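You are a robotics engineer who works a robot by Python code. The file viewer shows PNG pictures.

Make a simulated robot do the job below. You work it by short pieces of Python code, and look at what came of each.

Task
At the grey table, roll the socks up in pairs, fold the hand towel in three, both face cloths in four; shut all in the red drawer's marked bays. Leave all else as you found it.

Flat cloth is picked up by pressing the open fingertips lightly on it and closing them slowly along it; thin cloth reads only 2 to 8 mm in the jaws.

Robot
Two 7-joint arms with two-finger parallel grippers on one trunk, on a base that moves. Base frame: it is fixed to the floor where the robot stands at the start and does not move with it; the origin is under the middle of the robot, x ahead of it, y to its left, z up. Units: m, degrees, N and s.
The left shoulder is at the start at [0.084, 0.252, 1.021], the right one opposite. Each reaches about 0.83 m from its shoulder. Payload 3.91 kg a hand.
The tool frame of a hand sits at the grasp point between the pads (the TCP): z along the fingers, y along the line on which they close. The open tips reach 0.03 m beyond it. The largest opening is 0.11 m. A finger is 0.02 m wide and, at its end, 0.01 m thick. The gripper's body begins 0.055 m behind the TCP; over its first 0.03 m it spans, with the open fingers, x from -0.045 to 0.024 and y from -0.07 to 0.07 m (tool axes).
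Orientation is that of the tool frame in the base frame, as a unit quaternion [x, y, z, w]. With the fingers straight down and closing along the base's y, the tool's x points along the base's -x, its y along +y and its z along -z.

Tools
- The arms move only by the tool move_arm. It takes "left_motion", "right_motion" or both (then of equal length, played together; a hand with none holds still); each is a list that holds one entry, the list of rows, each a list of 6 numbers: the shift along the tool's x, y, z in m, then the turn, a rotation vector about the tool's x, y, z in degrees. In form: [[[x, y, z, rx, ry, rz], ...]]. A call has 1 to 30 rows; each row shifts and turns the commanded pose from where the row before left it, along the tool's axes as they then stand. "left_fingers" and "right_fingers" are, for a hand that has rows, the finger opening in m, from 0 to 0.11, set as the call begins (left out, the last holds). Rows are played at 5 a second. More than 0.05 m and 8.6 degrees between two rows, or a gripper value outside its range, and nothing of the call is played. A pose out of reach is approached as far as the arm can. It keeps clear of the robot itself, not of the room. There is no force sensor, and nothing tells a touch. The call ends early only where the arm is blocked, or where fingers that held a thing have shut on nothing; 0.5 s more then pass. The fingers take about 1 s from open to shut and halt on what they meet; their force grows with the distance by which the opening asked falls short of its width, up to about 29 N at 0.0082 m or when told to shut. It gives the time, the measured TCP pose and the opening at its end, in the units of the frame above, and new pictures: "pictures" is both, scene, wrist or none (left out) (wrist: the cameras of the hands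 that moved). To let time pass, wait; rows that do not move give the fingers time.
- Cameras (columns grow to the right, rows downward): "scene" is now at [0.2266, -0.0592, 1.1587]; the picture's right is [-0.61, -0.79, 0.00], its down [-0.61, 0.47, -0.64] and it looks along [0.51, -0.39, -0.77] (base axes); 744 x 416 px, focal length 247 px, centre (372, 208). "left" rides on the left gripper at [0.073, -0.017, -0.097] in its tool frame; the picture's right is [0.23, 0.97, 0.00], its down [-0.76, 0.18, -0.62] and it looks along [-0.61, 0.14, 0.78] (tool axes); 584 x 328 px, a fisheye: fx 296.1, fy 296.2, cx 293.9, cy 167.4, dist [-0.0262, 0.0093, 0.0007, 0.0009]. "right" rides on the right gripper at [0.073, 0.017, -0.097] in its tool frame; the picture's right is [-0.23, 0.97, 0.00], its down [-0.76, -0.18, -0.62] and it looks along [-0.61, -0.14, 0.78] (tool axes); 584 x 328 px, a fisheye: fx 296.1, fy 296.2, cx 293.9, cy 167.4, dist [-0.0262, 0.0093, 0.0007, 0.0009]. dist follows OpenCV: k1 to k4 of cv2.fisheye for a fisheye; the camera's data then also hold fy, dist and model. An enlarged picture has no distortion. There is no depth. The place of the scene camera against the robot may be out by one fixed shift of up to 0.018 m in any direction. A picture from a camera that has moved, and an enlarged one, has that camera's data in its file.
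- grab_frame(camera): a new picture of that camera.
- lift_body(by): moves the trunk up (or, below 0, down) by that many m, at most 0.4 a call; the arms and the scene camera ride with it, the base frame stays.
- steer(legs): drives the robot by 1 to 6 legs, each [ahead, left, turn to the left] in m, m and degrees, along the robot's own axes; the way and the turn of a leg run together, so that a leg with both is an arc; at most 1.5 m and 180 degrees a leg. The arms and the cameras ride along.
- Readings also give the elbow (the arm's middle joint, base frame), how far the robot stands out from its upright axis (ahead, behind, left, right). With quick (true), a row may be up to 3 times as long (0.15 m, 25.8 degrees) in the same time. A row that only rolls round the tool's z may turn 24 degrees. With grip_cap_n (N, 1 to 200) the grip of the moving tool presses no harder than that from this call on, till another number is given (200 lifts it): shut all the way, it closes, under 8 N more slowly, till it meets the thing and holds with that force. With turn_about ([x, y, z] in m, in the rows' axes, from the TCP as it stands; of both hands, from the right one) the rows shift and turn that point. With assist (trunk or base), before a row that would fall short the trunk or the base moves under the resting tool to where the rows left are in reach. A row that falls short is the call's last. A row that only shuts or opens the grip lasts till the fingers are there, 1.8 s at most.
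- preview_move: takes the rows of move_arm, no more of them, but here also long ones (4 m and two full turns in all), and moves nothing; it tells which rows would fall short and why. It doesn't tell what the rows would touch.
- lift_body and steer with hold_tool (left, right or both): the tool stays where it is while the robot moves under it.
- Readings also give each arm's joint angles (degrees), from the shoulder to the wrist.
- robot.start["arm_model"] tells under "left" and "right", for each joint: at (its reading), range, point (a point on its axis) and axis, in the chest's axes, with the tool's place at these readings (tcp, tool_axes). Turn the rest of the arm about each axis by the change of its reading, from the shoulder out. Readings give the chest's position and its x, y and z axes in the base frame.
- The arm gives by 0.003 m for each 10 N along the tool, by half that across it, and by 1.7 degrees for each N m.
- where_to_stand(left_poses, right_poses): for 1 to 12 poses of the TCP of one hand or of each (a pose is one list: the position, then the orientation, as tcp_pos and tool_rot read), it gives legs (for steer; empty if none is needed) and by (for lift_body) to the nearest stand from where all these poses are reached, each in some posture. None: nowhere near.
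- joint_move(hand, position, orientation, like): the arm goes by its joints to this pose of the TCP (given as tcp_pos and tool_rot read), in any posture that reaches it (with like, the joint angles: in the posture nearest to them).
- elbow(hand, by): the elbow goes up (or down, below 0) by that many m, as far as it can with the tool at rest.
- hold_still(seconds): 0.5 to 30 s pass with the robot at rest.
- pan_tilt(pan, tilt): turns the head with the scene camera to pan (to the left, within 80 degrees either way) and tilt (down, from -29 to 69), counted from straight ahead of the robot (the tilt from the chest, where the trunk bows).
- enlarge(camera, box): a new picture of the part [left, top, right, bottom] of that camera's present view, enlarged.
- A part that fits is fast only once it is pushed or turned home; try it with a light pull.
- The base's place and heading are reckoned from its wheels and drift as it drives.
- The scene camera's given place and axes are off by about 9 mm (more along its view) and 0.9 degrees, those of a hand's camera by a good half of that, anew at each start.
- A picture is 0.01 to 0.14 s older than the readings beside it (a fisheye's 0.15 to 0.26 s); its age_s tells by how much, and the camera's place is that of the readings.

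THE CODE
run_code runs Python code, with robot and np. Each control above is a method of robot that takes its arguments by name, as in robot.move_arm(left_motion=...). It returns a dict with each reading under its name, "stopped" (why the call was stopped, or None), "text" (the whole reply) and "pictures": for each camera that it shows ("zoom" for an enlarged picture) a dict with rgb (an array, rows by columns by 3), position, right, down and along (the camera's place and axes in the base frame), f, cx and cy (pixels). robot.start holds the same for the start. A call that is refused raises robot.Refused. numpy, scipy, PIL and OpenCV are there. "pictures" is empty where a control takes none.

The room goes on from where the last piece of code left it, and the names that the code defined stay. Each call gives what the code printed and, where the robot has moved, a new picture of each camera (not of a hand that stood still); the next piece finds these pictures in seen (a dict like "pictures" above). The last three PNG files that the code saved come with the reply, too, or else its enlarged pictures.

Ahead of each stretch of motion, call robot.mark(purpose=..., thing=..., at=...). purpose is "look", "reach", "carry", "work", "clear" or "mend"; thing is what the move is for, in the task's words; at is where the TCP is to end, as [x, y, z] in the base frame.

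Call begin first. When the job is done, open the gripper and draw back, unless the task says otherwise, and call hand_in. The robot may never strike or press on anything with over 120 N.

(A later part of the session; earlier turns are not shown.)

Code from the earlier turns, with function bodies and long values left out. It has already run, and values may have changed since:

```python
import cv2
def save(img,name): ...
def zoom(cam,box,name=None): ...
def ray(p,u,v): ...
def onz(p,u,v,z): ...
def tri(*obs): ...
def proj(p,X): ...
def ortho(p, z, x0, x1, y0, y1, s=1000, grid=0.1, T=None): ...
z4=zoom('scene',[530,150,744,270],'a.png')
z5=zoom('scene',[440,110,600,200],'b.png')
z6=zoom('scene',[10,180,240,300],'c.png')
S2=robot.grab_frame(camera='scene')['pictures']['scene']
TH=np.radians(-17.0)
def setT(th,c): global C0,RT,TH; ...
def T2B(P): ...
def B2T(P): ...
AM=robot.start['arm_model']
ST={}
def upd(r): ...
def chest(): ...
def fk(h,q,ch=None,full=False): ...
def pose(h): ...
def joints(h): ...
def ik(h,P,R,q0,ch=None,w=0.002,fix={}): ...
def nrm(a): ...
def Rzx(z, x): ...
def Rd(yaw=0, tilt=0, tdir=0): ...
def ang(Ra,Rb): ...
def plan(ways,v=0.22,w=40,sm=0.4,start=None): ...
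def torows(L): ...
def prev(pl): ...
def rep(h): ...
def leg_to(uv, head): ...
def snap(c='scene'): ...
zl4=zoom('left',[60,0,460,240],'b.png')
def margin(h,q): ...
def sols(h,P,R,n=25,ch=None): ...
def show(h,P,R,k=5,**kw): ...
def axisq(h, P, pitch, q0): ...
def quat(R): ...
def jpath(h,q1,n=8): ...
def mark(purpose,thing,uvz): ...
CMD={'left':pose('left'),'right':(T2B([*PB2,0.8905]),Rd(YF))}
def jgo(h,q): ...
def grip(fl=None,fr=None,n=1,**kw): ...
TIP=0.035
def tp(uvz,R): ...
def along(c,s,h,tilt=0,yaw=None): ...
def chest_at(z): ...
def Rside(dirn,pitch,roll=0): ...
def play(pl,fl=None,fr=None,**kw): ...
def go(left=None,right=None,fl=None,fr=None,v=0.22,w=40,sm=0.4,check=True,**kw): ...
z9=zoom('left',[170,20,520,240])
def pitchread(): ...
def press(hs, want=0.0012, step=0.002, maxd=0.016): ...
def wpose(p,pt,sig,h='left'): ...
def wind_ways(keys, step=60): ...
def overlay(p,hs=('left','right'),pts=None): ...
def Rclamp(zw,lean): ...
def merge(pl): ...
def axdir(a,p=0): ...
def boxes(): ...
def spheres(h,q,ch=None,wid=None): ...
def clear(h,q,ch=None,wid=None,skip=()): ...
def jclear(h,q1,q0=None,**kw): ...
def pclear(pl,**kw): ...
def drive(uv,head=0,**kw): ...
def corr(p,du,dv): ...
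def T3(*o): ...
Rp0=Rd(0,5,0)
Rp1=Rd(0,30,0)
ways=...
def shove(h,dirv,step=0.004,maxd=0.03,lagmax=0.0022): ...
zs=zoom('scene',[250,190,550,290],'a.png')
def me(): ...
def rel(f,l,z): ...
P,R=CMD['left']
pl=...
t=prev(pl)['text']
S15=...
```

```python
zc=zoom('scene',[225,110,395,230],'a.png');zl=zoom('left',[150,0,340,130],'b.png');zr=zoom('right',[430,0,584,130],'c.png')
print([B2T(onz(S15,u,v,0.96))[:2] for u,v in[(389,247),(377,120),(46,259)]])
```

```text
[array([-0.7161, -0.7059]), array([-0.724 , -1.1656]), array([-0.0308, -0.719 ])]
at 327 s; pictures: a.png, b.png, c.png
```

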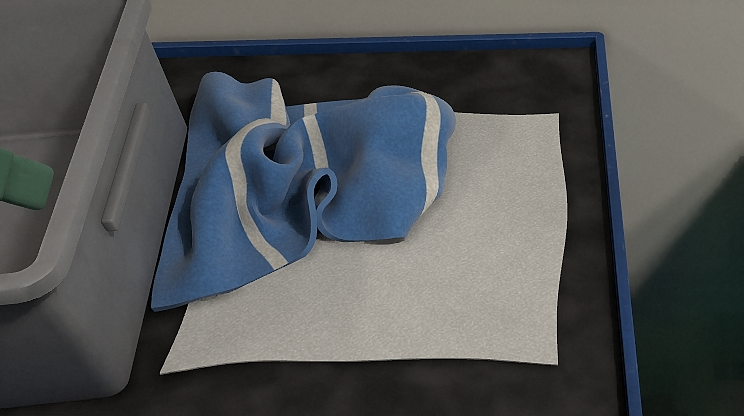

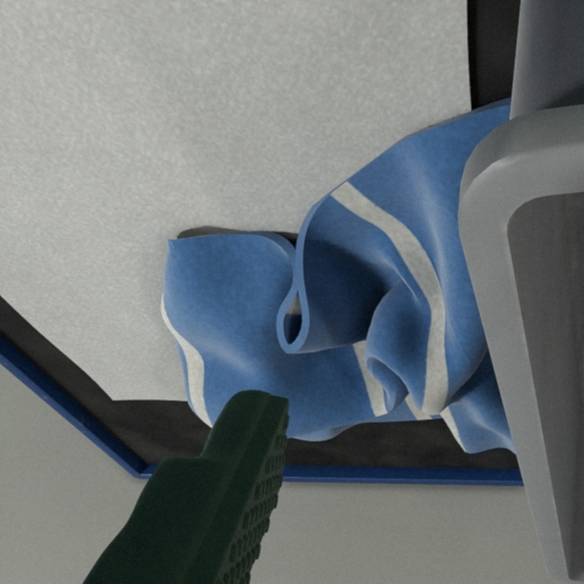

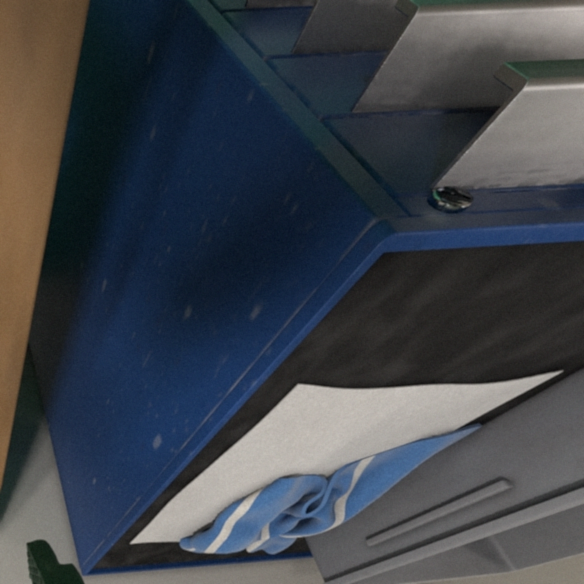

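```python
z=zoom('scene',[240,185,310,225],'a.png');z=zoom('scene',[315,180,385,222],'b.png');z=zoom('right',[480,0,540,55],'c.png')
```

```text
at 327 s; pictures: a.png, b.png, c.png
```

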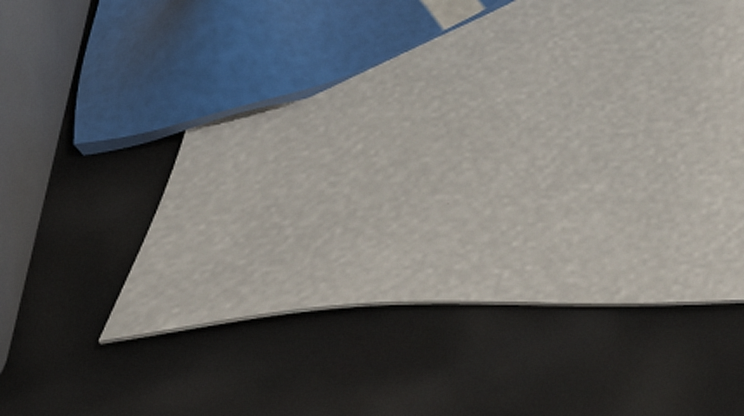

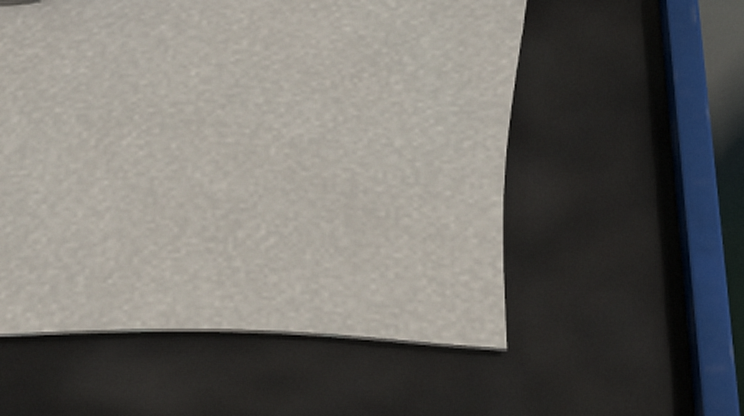

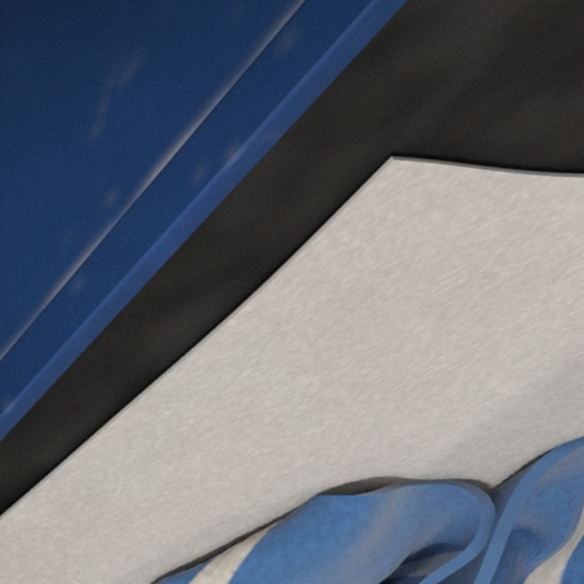

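```python
p=snap('scene'); save(p['rgb'],'a.png') if False else None
```

```text
at 327 s; pictures: none, as the robot has not moved
```

```python
p=snap('scene'); save(cv2.resize(p['rgb'],None,fx=2,fy=2,interpolation=cv2.INTER_CUBIC),'a.png')
c=proj(p,T2B([-0.54,-0.94,0.95])[None])[0];print(c)
z=zoom('scene',[int(c[0]-80),int(c[1]-45),int(c[0]+80),int(c[1]+45)],'b.png');print(z['rgb'].shape)
```

```text
[313.6906 174.1184]
(416, 744, 3)
at 327 s; pictures: a.png, b.png
```

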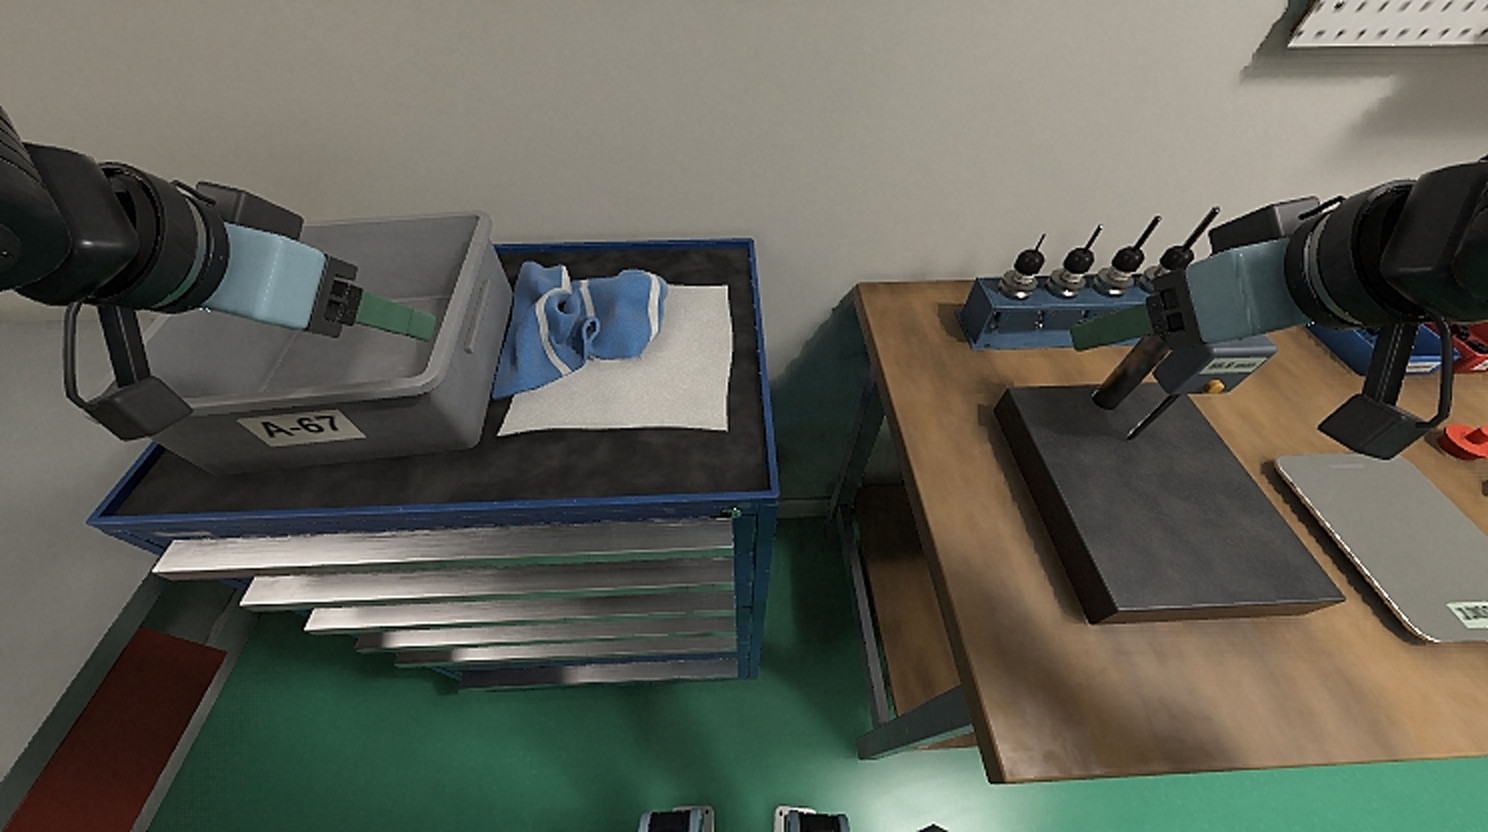

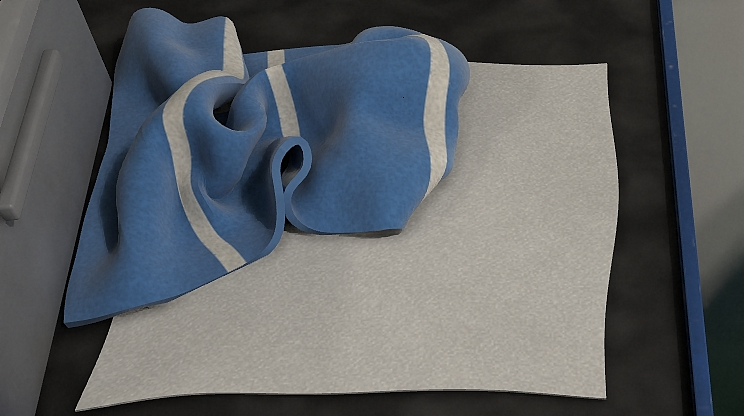

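```python
pl_=snap('left');pr_=snap('right')
print(proj(pl_,T2B([-0.52,-0.94,0.96])[None]),proj(pr_,T2B([-0.52,-0.94,0.96])[None]))
save(np.vstack([cv2.resize(x['rgb'],None,fx=1.6,fy=1.6,interpolation=cv2.INTER_CUBIC) for x in(pl_,pr_)]),'a.png')
z1=zoom('scene',[245,125,345,205],'b.png');print(z1['rgb'].shape)
save(cv2.resize(z1['rgb'],None,fx=2,fy=2,interpolation=cv2.INTER_CUBIC),'b.png')
print(B2T(pl_['position']),B2T(pr_['position']),B2T(p['position']))
for h in('left','right'):print(rep(h),(RT.T@pose(h)[1]).round(2))
```

```text
[[223.0395  48.5899]] [[536.1501  70.5223]]
(416, 744, 3)
[-0.3698 -0.654   1.2084] [-0.9858 -0.6172  1.2062] [-0.6663 -0.4587  1.4111]
left uvz [-0.3859 -0.7699  1.1705] w 0.0698 q [ 65.1  68.  -38.8 134.7  69.5 -90.1  41.9] elbow [-0.12 -0.52  1.2 ] [[ 0.28  0.95 -0.13]
 [ 0.77 -0.3  -0.56]
 [-0.57  0.05 -0.82]]
right uvz [-0.9839 -0.7339  1.1703] w 0.0698 q [117.   75.7 -97.3 135.   74.4 -72.7  47.8] elbow [-1.23 -0.43  1.29] [[-0.18  0.98  0.06]
 [ 0.8   0.18 -0.57]
 [-0.57 -0.05 -0.82]]
at 327 s; pictures: a.png, b.png
```

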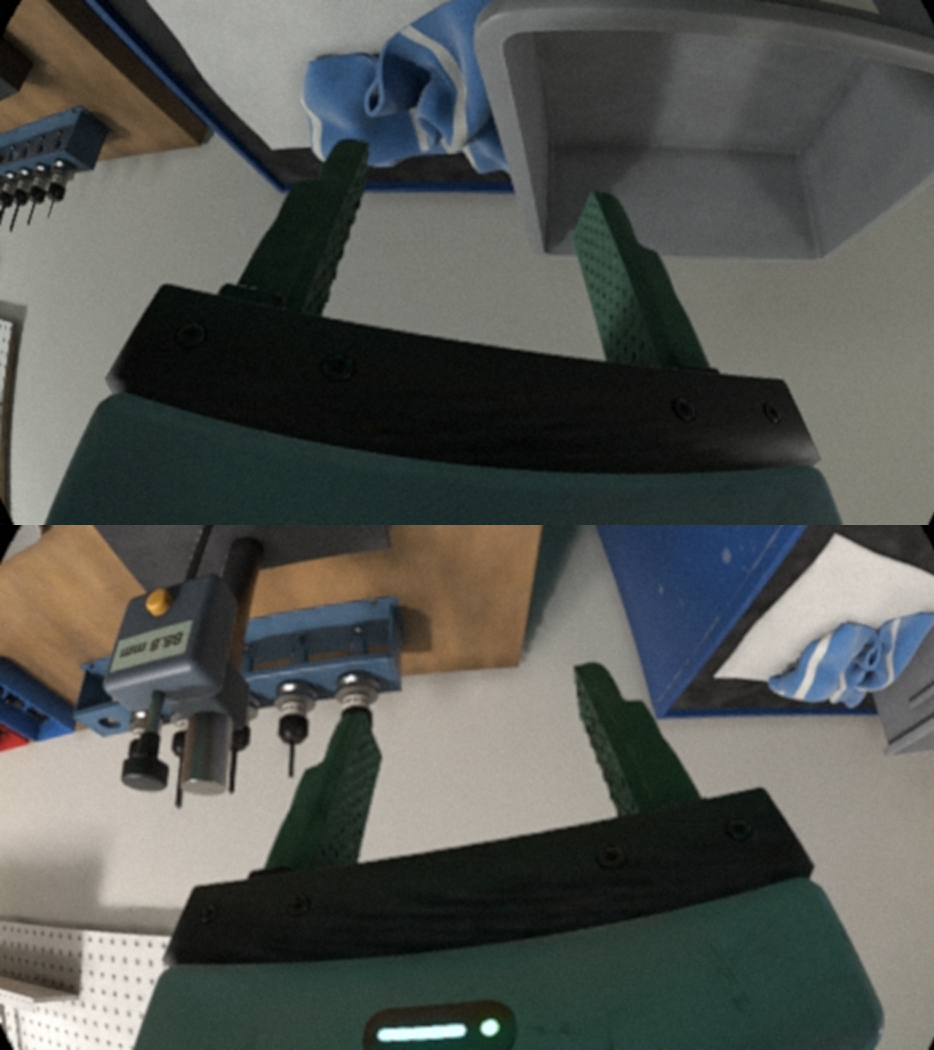

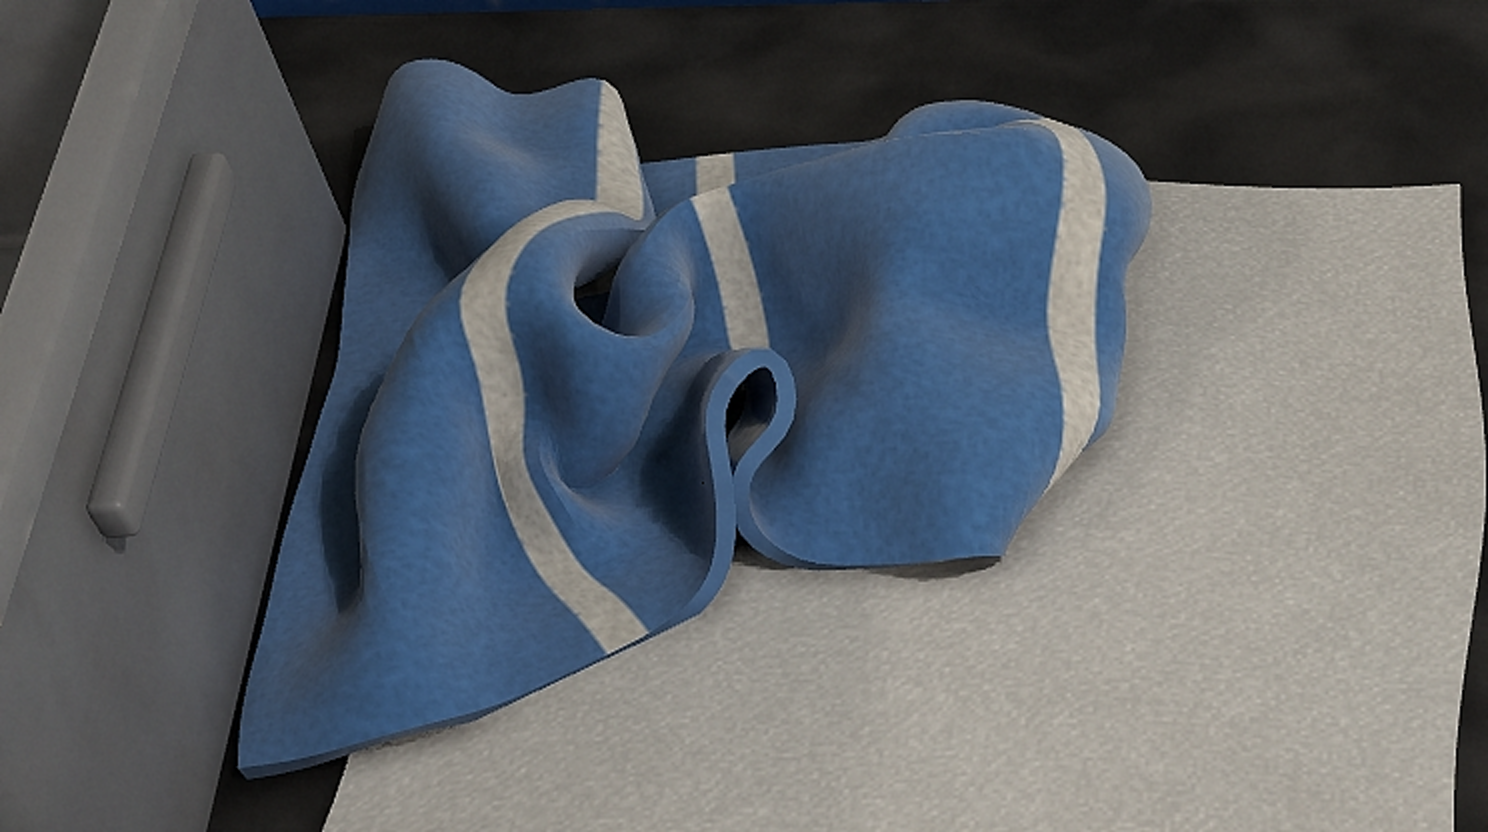

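```python
import os,glob
print(os.getcwd(),sorted(glob.glob('*.png')))
def ispic(x): return isinstance(x,dict) and 'rgb' in x
for k,v in list(globals().items()):
    if ispic(v): print(k,v['rgb'].shape,B2T(v['position']).round(2),round(v['f']))
za=zoom('scene',[325,195,375,223]);zb=zoom('scene',[240,190,290,218])
save(np.vstack([za['rgb'],zb['rgb']]),'a.png')
```

```text
/workdir/runs/start0 ['a.png', 'b.png', 'c.png']
p (416, 744, 3) [-0.67 -0.46  1.41] 247
z1 (416, 744, 3) [-0.67 -0.46  1.41] 1285
z2 (416, 744, 3) [-0.35 -0.07  1.16] 605
z3 (416, 744, 3) [-0.35 -0.07  1.16] 605
S0 (416, 744, 3) [-0.35 -0.07  1.16] 247
R0 (328, 584, 3) [-0.19 -0.43  1.05] 296
L0 (328, 584, 3) [-0.16 -0.05  1.06] 296
zr (584, 584, 3) [-0.99 -0.62  1.21] 291
zl (584, 584, 3) [-0.37 -0.65  1.21] 738
S1 (416, 744, 3) [-0.37 -0.14  1.21] 247
z4 (416, 744, 3) [-0.37 -0.14  1.21] 857
z5 (416, 744, 3) [-0.37 -0.14  1.21] 1142
z6 (416, 744, 3) [-0.37 -0.14  1.21] 799
z (416, 744, 3) [-0.67 -0.46  1.41] 1142
S2 (416, 744, 3) [-0.5  -0.18  1.46] 247
S3 (416, 744, 3) [-0.56  0.04  1.45] 247
R2 (328, 584, 3) [-0.19 -0.43  1.28] 296
rr (328, 584, 3) [-0.19 -0.43  1.28] 296
ll (328, 584, 3) [-0.16 -0.05  1.29] 296
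za (416, 744, 3) [-0.53 -0.29  1.41] 1313
zb (416, 744, 3) [-0.53 -0.29  1.41] 418
zc (416, 744, 3) [-0.67 -0.46  1.41] 857
S4 (416, 744, 3) [-0.19 -0.26  1.41] 247
L4 (328, 584, 3) [ 0.12 -0.36  1.29] 296
R4 (328, 584, 3) [-0.02 -0.71  1.28] 296
zs (416, 744, 3) [-0.37 -0.27  1.41] 613
zl4 (584, 584, 3) [ 0.12 -0.36  1.29] 297
zr4 (584, 584, 3) [-0.02 -0.71  1.28] 252
zf (416, 744, 3) [-0.19 -0.26  1.41] 1028
R5 (328, 584, 3) [ 0.02 -0.53  1.05] 296
z5r (584, 584, 3) [ 0.02 -0.53  1.05] 718
R6 (328, 584, 3) [ 0.03 -0.53  0.99] 296
S6 (416, 744, 3) [-0.19 -0.26  1.41] 247
z6r (584, 584, 3) [ 0.03 -0.53  0.99] 595
z6s (416, 744, 3) [-0.19 -0.26  1.41] 1582
z6l (584, 584, 3) [0.14 0.1  1.25] 774
S7 (416, 744, 3) [-0.19 -0.26  1.41] 247
L7 (328, 584, 3) [0.14 0.1  1.25] 296
z7s (416, 744, 3) [-0.19 -0.4   1.41] 1028
z7l (584, 584, 3) [ 0.13 -0.04  1.25] 1348
R7 (328, 584, 3) [ 0.2  -0.3   1.31] 296
z8 (416, 744, 3) [-0.19 -0.4   1.41] 935
z8l (584, 584, 3) [ 0.24 -0.27  1.07] 583
L9 (328, 584, 3) [ 0.33 -0.24  1.04] 296
z9 (584, 584, 3) [ 0.34 -0.08  1.04] 363
R10 (328, 584, 3) [ 0.06 -0.23  1.01] 296
S11 (416, 744, 3) [-0.19 -0.4   1.41] 247
R12 (328, 584, 3) [ 0.03 -0.68  1.02] 296
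z7r (584, 584, 3) [ 0.2  -0.44  1.32] 802
zh (416, 744, 3) [-0.19 -0.4   1.41] 634
zr2 (584, 584, 3) [-0.02 -0.57  1.01] 600
zl2 (584, 584, 3) [-0.1  -0.07  1.11] 803
zsc (416, 744, 3) [-0.33 -0.29  1.41] 1028
cam (416, 744, 3) [-0.33 -0.29  1.41] 1028
S13 (416, 744, 3) [-0.53 -0.29  1.41] 247
zd (416, 744, 3) [-0.53 -0.29  1.41] 734
L14 (328, 584, 3) [ 0.03 -0.12  1.06] 296
S15 (416, 744, 3) [-0.67 -0.46  1.41] 247
pl_ (328, 584, 3) [-0.37 -0.65  1.21] 296
pr_ (328, 584, 3) [-0.99 -0.62  1.21] 296
at 327 s; pictures: a.png
```

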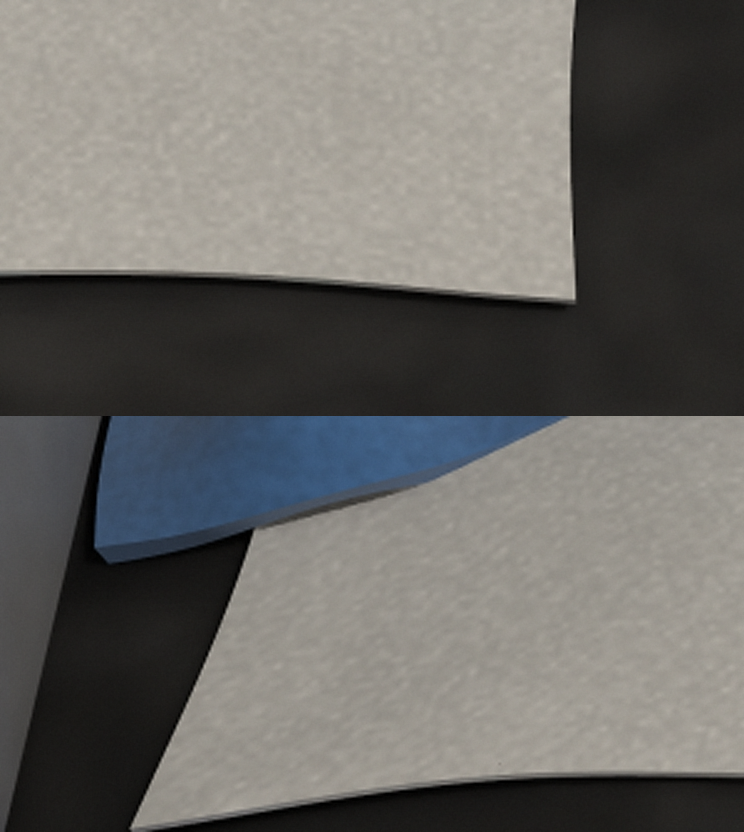

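```python
def fit(im,h=416): return cv2.resize(im,(int(im.shape[1]*h/im.shape[0]),h))
save(np.vstack([np.hstack([z4['rgb'],z5['rgb']]),np.hstack([z6['rgb'],zs['rgb']])]),'a.png')
save(np.hstack([z9['rgb'],zl4['rgb']]),'b.png')
```

```text
at 327 s; pictures: a.png, b.png
```

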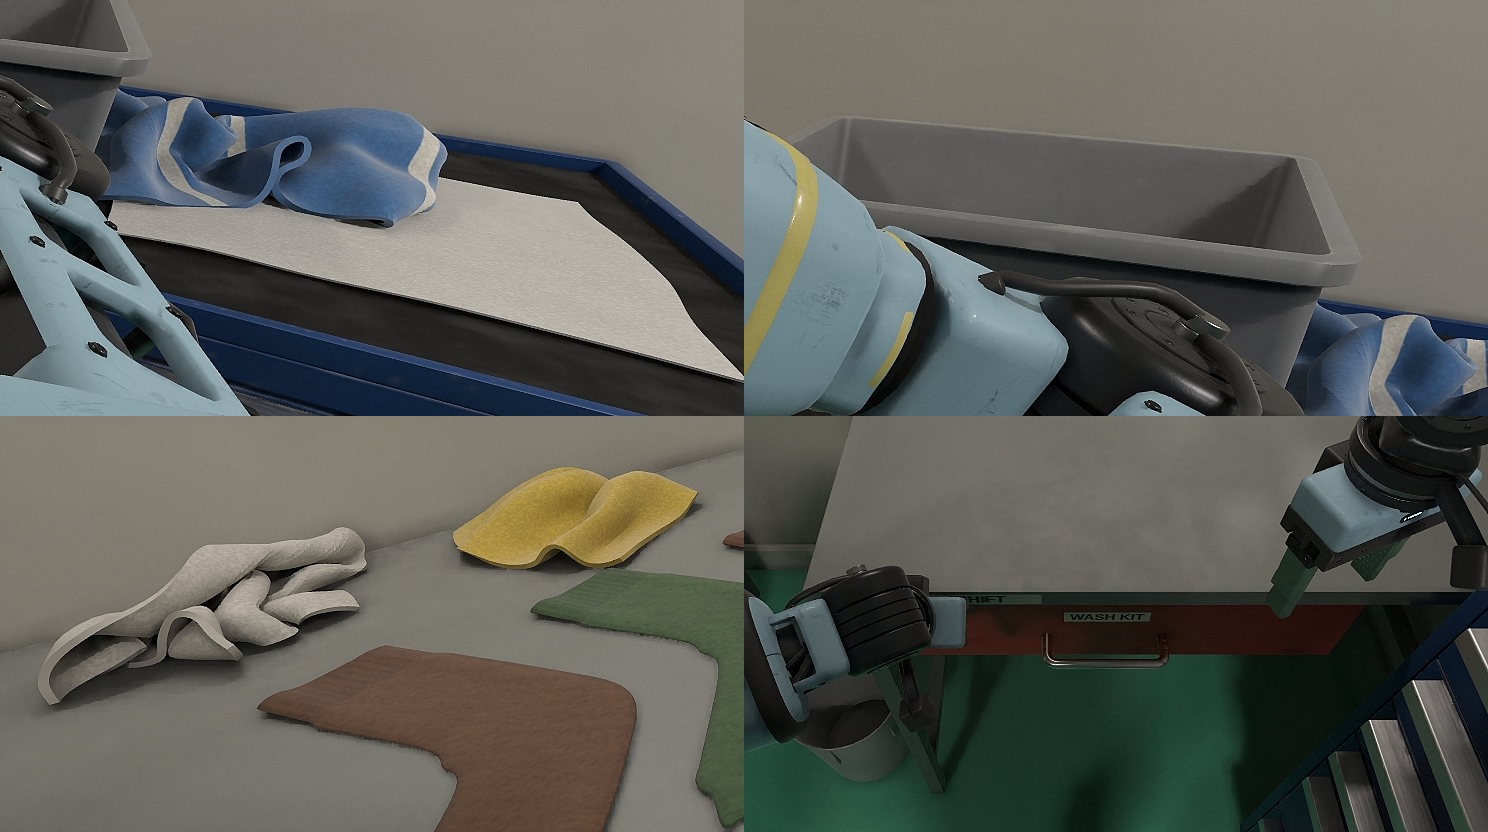

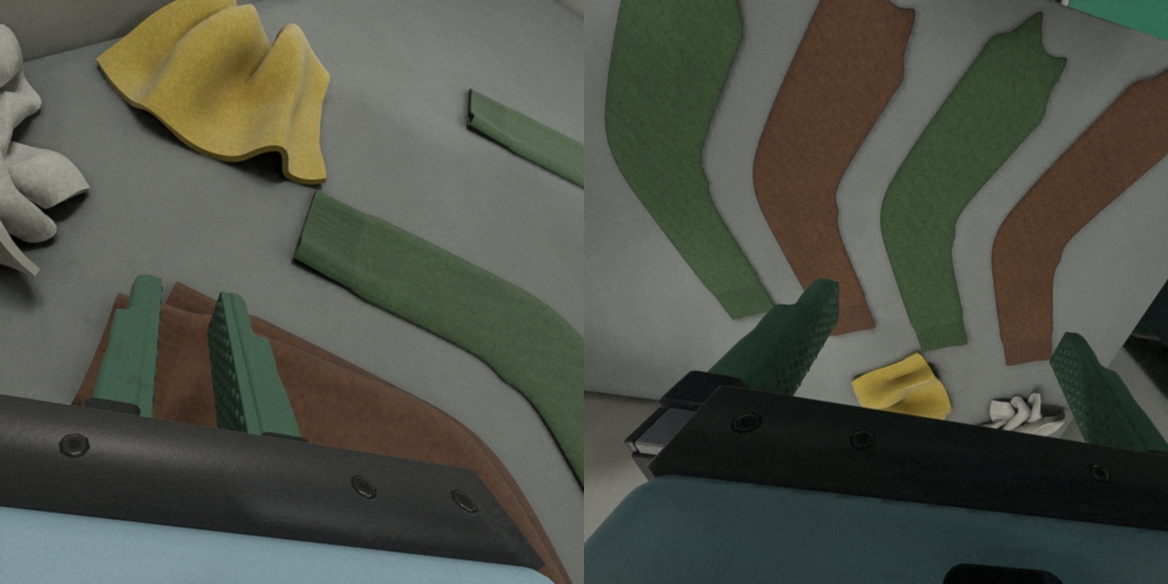

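```python
zL=zoom('left',[150,0,340,130]);zR=zoom('right',[430,0,584,154])
save(np.hstack([fit(zL['rgb'],700),fit(zR['rgb'],700)]),'a.png');print(zL['rgb'].shape,zR['rgb'].shape)
save(ortho(p,0.952,-0.75,-0.3,-1.2,-0.68,s=1600,grid=0.05,T=T2B),'b.png')
```

```text
(584, 584, 3) (584, 584, 3)
at 327 s; pictures: a.png, b.png
```

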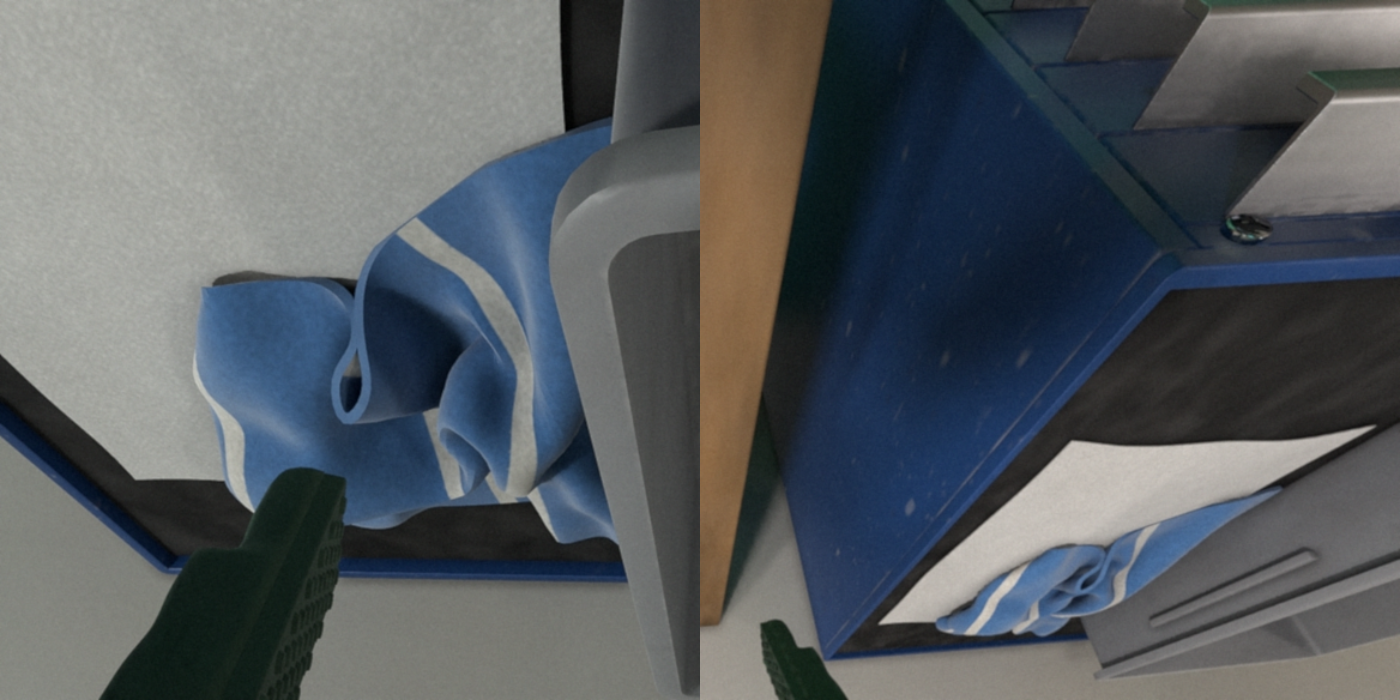

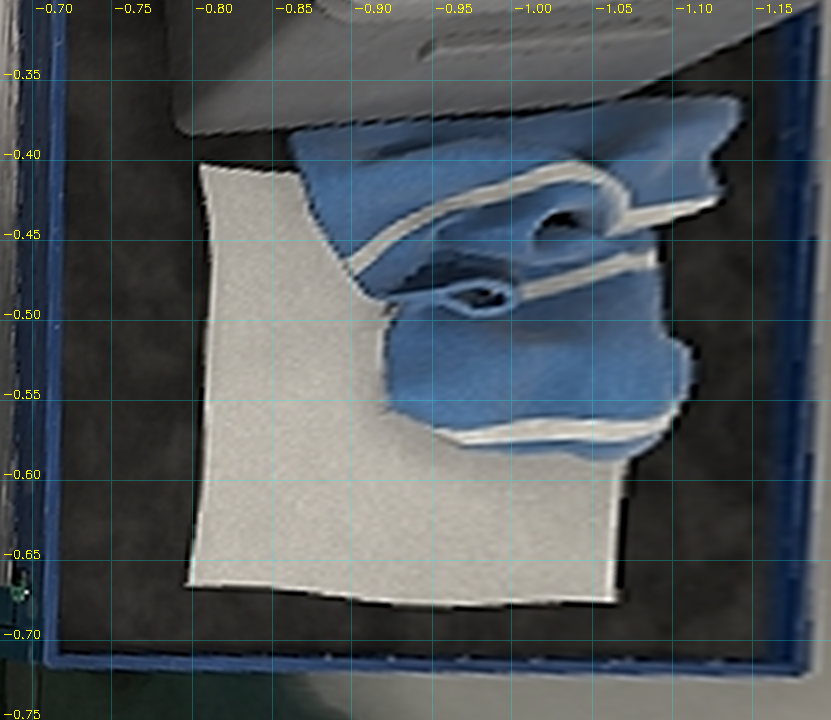

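```python
k=584/700
print('A',T3((z1,120,384),(zR,583*k,488*k)))
print('loop',T3((z1,376,175),(zL,345*k,420*k)),T3((z1,376,175),(zL,345*k,420*k),(zR,385*k,592*k)))
print('stripe1 front',T3((z1,314,322),(zL,407*k,225*k)),T3((z1,314,322),(zL,407*k,225*k),(zR,450*k,526*k)))
print('right end',T3((z1,500,279),(zL,203*k,288*k)))
print('sheet BR',T3((p,364,143),(zL,135*k,479*k),(zR,181*k,624*k)),'sheet FR',T3((p,363.5,215),(zR,371*k,441*k)),'FL',T3((p,249,217.5),(zR,676*k,427*k)))
print('tub rim back right',T3((p,244,107),(zR,395*k,675*k)), 'front right',B2T(onz(p,220,190,1.06)),B2T(onz(zL,560*k,190*k,1.06)))
print(AM['right']['range'])
```

```text
A (array([-0.3814, -0.8684,  0.9462]), 0.0011)
loop (array([-0.5032, -0.9487,  0.9958]), 0.0013) (array([-0.5035, -0.9503,  0.9945]), 0.0015)
stripe1 front (array([-0.469 , -0.8967,  0.9508]), 0.0005) (array([-0.4693, -0.9005,  0.949 ]), 0.0031)
right end (array([-0.5578, -0.9184,  0.9542]), 0.0003)
sheet BR (array([-0.6742, -1.0591,  0.9533]), 0.0039) sheet FR (array([-0.6667, -0.8026,  0.9505]), 0.004) FL (array([-0.4009, -0.8124,  0.9462]), 0.0025)
tub rim back right (array([-0.366 , -1.0811,  1.0587]), 0.0054) front right [-0.3952 -0.7924  1.06  ] [-0.3943 -0.7867  1.06  ]
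[[-66.0, 170.0], [-23.0, 147.0], [-147.0, 147.0], [2.0, 144.0], [-164.0, 164.0], [-115.0, 115.0], [-172.0, 172.0]]
at 327 s; pictures: none, as the robot has not moved
```

```python
zg=zoom('right',[0,20,220,240]);zg2=zoom('scene',[520,90,700,240])
save(np.hstack([fit(zg['rgb'],584),fit(zg2['rgb'],584)]),'a.png')
Rl=Rd(-90,38,-90)
Pg,_=tp([-0.503,-0.957,0.969],Rl)
show('left',Pg,Rl)
pl=plan({'left':[(Pg-0.09*Rl[:,2],Rl),(Pg,Rl)]},start=CMD);print(prev(pl)['text'][:300],pclear(pl,wid=0.05,skip=('tip',)))
```

```text
[ 86.  38. -95.  97.  43. -66.  75.] m 47 elbow [-0.25 -0.66  1.2 ]
   [ 77.  37. -81.  97.  39. -72.  68.] m 43 elbow [-0.25 -0.65  1.16]
   [  95.   37. -106.   97. -134.   61.  -99.] m 30 elbow [-0.25 -0.67  1.24]
   [ 48.  22. -37.  97.  18. -87.  40.] m 28 elbow [-0.31 -0.6   1.04]
   [ 39.   7. -19.  97.   3. -90.  22.] m 25 elbow [-0.39 -0.58  0.99]
every row is in reach {'left': ((0.015, 'fore', 'tub'), array([ 62.,  33., -60.,  97.,  30., -80.,  56.]))}
at 327 s; pictures: scene, a.png
```

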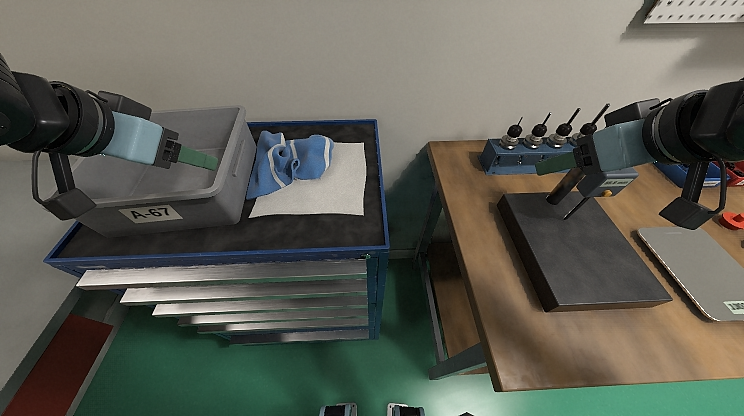

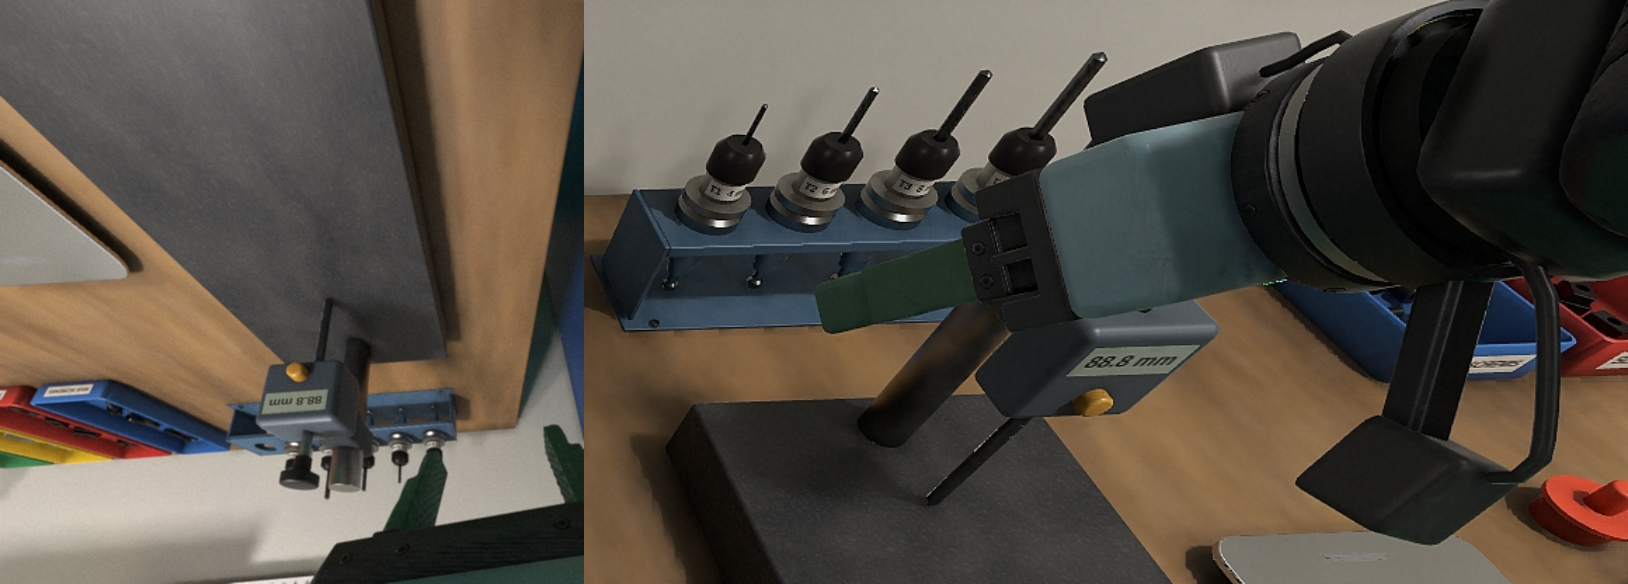

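```python
k2=416/584
print('button',T3((zg,296,371),(zg2,509*k2,402*k2)));cb=T3((zg,358,345),(zg2,301*k2,428*k2));print('col base',cb)
for zz in(1.0,1.05,1.1,1.15):print(zz,B2T(onz(zg,345,487,zz)))
for yaw,tilt,td in[(-90,38,-90),(-80,38,-70),(-75,40,-65)]:
    Rl=Rd(yaw,tilt,td);Pg,_=tp([-0.503,-0.957,0.969],Rl);print(yaw,tilt,td,(RT.T@Rl).round(2).T)
    show('right',Pg,Rl,k=3)
    pl=plan({'right':[(Pg-0.09*Rl[:,2],Rl),(Pg,Rl)]},start=CMD);print(prev(pl)['text'][:300],pclear(pl,wid=0.05,skip=('tip',)))
```

```text
button (array([-1.0869, -0.7184,  1.0938]), 0.0036)
col base (array([-1.1156, -0.8101,  0.9653]), 0.0042)
1.0 [-1.3489 -1.1757  1.    ]
1.05 [-1.2608 -1.0403  1.05  ]
1.1 [-1.1728 -0.9048  1.1   ]
1.15 [-1.0848 -0.7694  1.15  ]
-90 38 -90 [[-0.    0.79 -0.62]
 [ 1.    0.   -0.  ]
 [ 0.   -0.62 -0.79]]
right hand would fall short: row 13, 14, 15, 16 (row 13: the arm would meet the robot's body; short by 0.005 m and 0.0 degrees; no clear posture reaches the last pose from here; it does with the base 0.071 m ahead and 0.071 to the left; it does with the tool turned by [-25.0, -10.0, 13.0] degrees ab {'right': ((0.028, 'rail', 'tub'), array([ 83., -22., -90.,  43.,  41., -67.,  71.]))}
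-80 38 -70 [[-0.1   0.79 -0.61]
 [ 0.97  0.21  0.11]
 [ 0.21 -0.58 -0.79]]
   [  85.  -18.  -94.   45. -127.   55. -118.] m 5 elbow [-0.8  -0.65  1.19]
   [ 78. -18. -78.  45.  38. -60.  55.] m 5 elbow [-0.8  -0.64  1.16]
   [  78.  -18.  -78.   45. -142.   61. -125.] m 5 elbow [-0.8  -0.64  1.16]
every row is in reach {'right': ((0.04, 'cam', 'cab'), array([  88.,  -18., -100.,   45.,   58.,  -52.,   64.]))}
-75 40 -65 [[-0.16  0.76 -0.63]
 [ 0.95  0.3   0.11]
 [ 0.27 -0.58 -0.77]]
   [ 77. -15. -79.  49.  39. -57.  52.] m 8 elbow [-0.81 -0.65  1.16]
   [  72.  -16.  -69.   49. -149.   60. -133.] m 7 elbow [-0.81 -0.64  1.14]
   [  65.  -20.  -53.   49. -163.   64. -142.] m 1 elbow [-0.79 -0.62  1.11]
every row is in reach {'right': ((0.035, 'cam', 'cab'), array([  88.,  -15., -100.,   49.,   57.,  -49.,   61.]))}
at 327 s; pictures: scene
```

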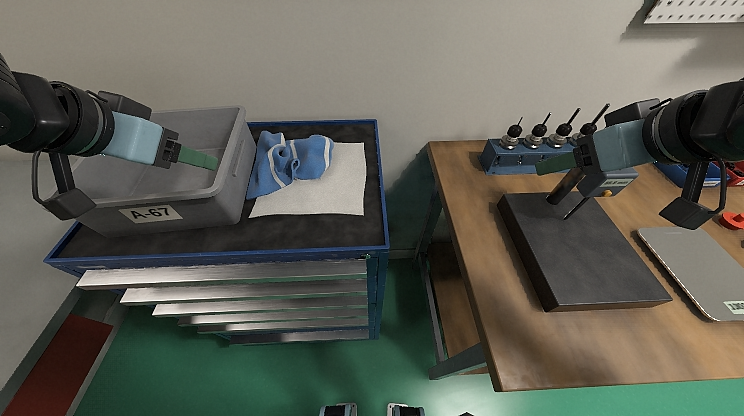

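```python
Rl=Rd(-80,38,-70);Pg,_=tp([-0.503,-0.957,0.969],Rl)
pl=plan({'right':[(Pg-0.07*Rl[:,2],Rl),(Pg,Rl),(Pg+RT@[-0.01,0.01,0.15],Rl),(T2B([-0.6,-0.85,1.33]),Rl)]},start=CMD);print(prev(pl)['text'][:400],pclear(pl,wid=0.05,skip=('tip',)))
mark('reach','hand towel',B2T(Pg))
r=go(right=[(T2B([-0.72,-0.82,1.13]),Rd(-85,37,-80)),(Pg-0.07*Rl[:,2],Rl)],fr=0.05)
zr=zoom('right',[190,20,400,230]);zs=zoom('scene',[245,125,345,205])
im=zr['rgb'].copy()
for u,v in proj(zr,[Pg+Rl@[0,s*0.025,0.035] for s in(-1,0,1)]+[T2B([-0.5035,-0.9495,0.995])]):cv2.circle(im,(int(u),int(v)),3,(255,0,0),-1)
save(np.hstack([im,fit(zs['rgb'],584)]),'a.png')
```

```text
every row is in reach {'right': ((0.049, 'rail', 'tub'), array([119.,   4., -79.,  80.,  79., -84.,  65.]))}
right uvz [-0.5253 -0.897   1.0517] w 0.0498 q [ 95.5  -9.6 -98.7  66.9  58.  -61.5  74.4] elbow [-0.85 -0.67  1.25] err [-0.0002 -0.0007 -0.    ] 0.4
at 330 s; pictures: scene, right, a.png
```

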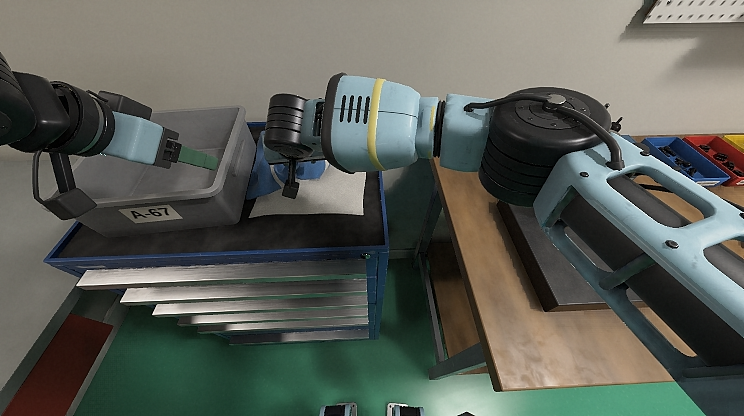

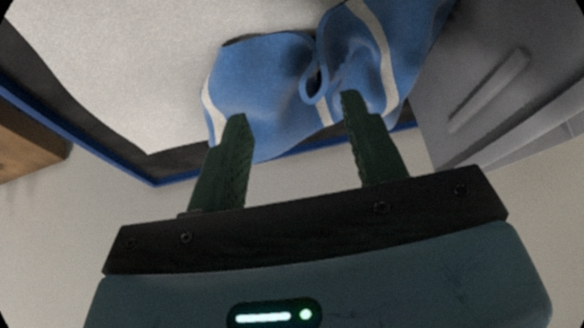

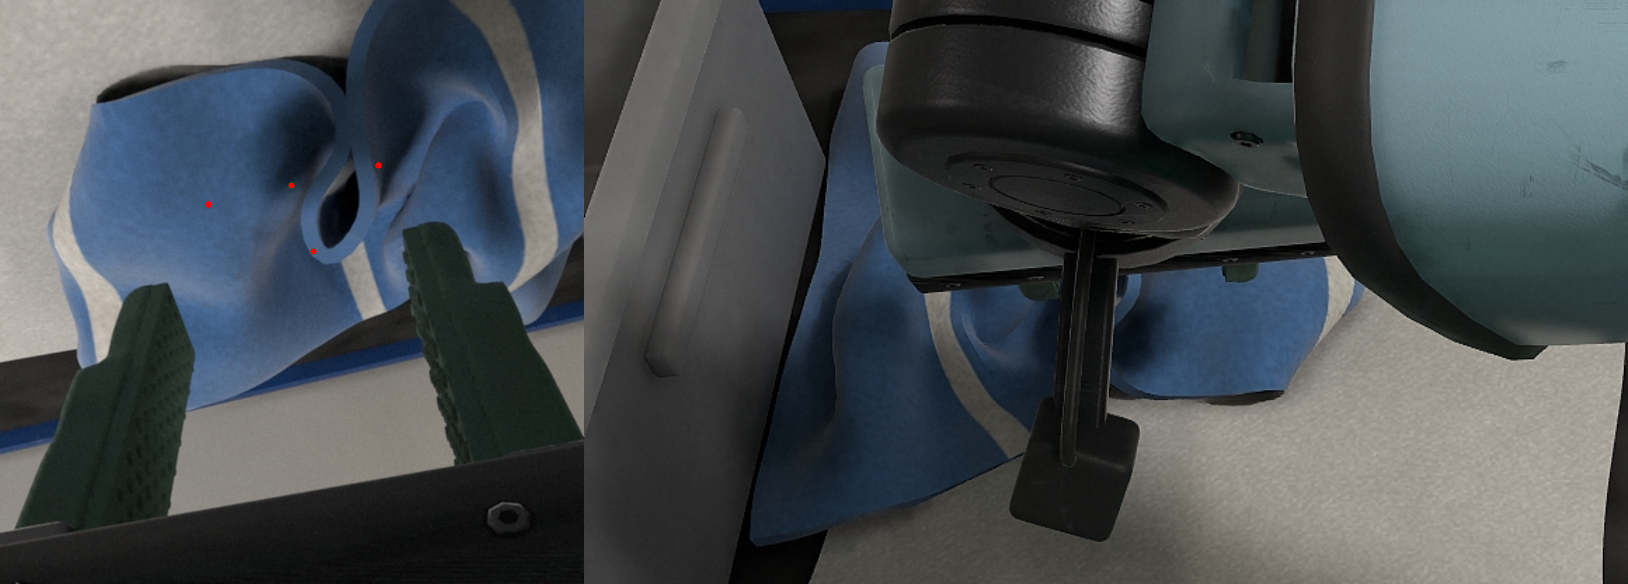

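```python
Pg2=Pg+Rl@[0,0.009,-0.002]
r=go(right=[(Pg2-0.035*Rl[:,2],Rl),(Pg2,Rl)],fr=0.04,v=0.12)
grip(fr=0,grip_cap_n=20)
mark('carry','hand towel',[-0.6,-0.85,1.33])
r=go(right=[(Pg2+RT@[-0.005,0.0,0.14],Rl)],v=0.15)
save(zoom('scene',[215,100,385,230])['rgb'],'a.png')
```

```text
Traceback (most recent call last):
  File "code123", line 3, in <module>
    r=go(right=[(Pg2-0.035*Rl[:,2],Rl),(Pg2,Rl)],fr=0.04,v=0.12)
  File "code42", line 22, in go
    if not t.startswith('every'): raise RuntimeError(t)
                                  ^^^^^^^^^^^^^^^^^^^^^
RuntimeError: right hand would fall short: row 4, 5 (row 4: the arm would meet the robot's body; short by 0.004 m and 0.0 degrees; the last pose is in reach with the trunk moved by -0.05 m; with assist the robot looks for a place from which the rows are in reach)
at 330 s; pictures: scene
```

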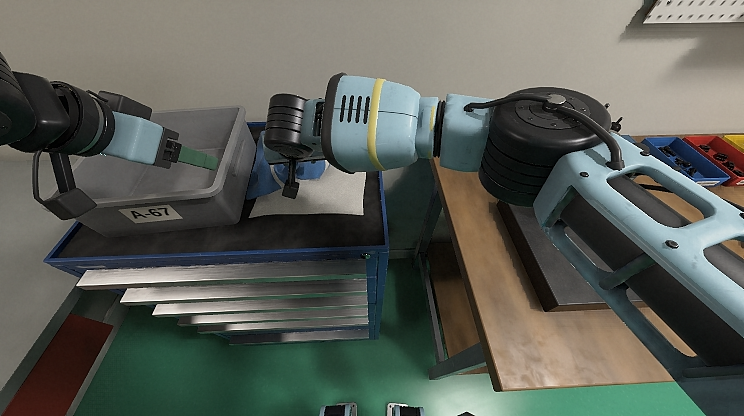

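```python
tipg=B2T(Pg2+TIP*Rl[:,2]);print(tipg)
Rl=Rd(-77,41,-61);Pg2,_=tp(tipg,Rl)
r=go(right=[(Pg2-0.035*Rl[:,2],Rl),(Pg2,Rl)],fr=0.04,v=0.12)
grip(fr=0,grip_cap_n=20)
mark('carry','hand towel',[-0.6,-0.85,1.33])
r=go(right=[(Pg2+RT@[-0.008,0.0,0.14],Rl)],v=0.15)
save(zoom('scene',[215,100,385,230])['rgb'],'a.png')
```

```text
[-0.4947 -0.954   0.9715]
right uvz [-0.5065 -0.9337  0.9989] w 0.0398 q [ 87.3 -14.3 -98.6  50.4  57.1 -47.3  63.4] elbow [-0.82 -0.66  1.2 ] err [-0.0006  0.0002  0.0009] 0.1
right uvz [-0.5062 -0.934   0.9984] w 0.0116 q [ 87.2 -14.4 -98.6  50.3  56.9 -47.3  63.5] elbow [-0.82 -0.66  1.2 ] t 333.1
right uvz [-0.5143 -0.9342  1.1383] w 0.0114 q [101.  -10.5 -91.7  58.1  67.1 -58.1  60.2] elbow [-0.84 -0.67  1.28] err [-0.0005 -0.0003  0.0003] 0.1
at 335 s; pictures: scene, right, a.png
```

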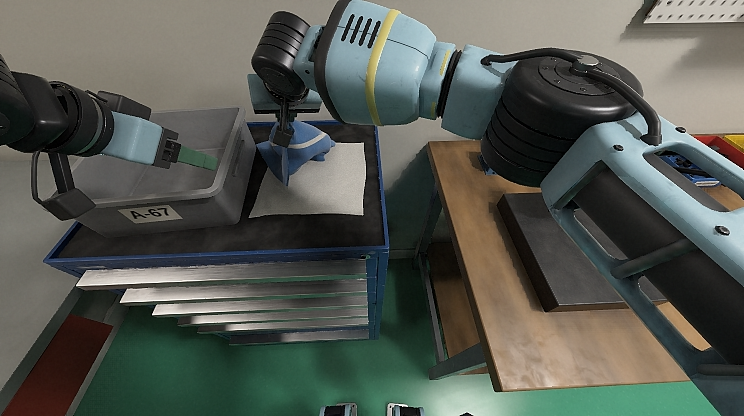

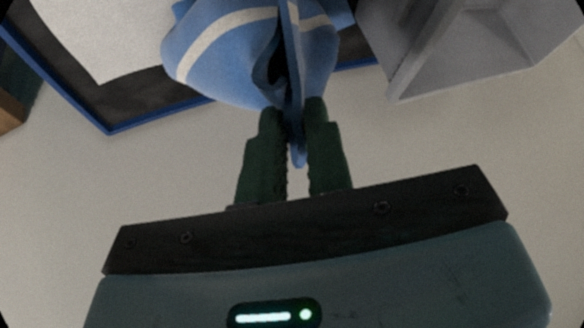

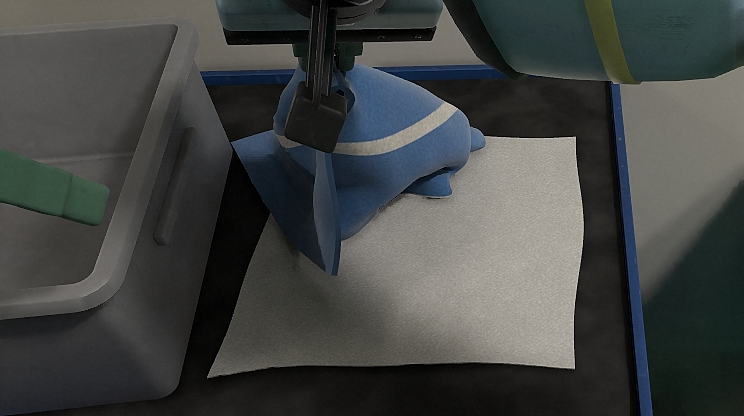

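```python
R2_=Rd(-77,45,-70)
mark('carry','hand towel',[-0.64,-0.80,1.39])
r=go(right=[(T2B([-0.53,-0.93,1.29]),Rl),(T2B([-0.64,-0.80,1.39]),R2_)],v=0.2)
robot.hold_still(seconds=0.5) if False else None
ps=snap('scene');save(cv2.resize(ps['rgb'],None,fx=2,fy=2,interpolation=cv2.INTER_CUBIC),'a.png')
```

```text
right uvz [-0.6409 -0.8009  1.3903] w 0.0114 q [127.1  13.  -77.2  93.9  81.4 -84.5  68.6] elbow [-0.98 -0.63  1.43] err [-0.0009 -0.0009  0.0003] 0.2
at 339 s; pictures: scene, right, a.png
```

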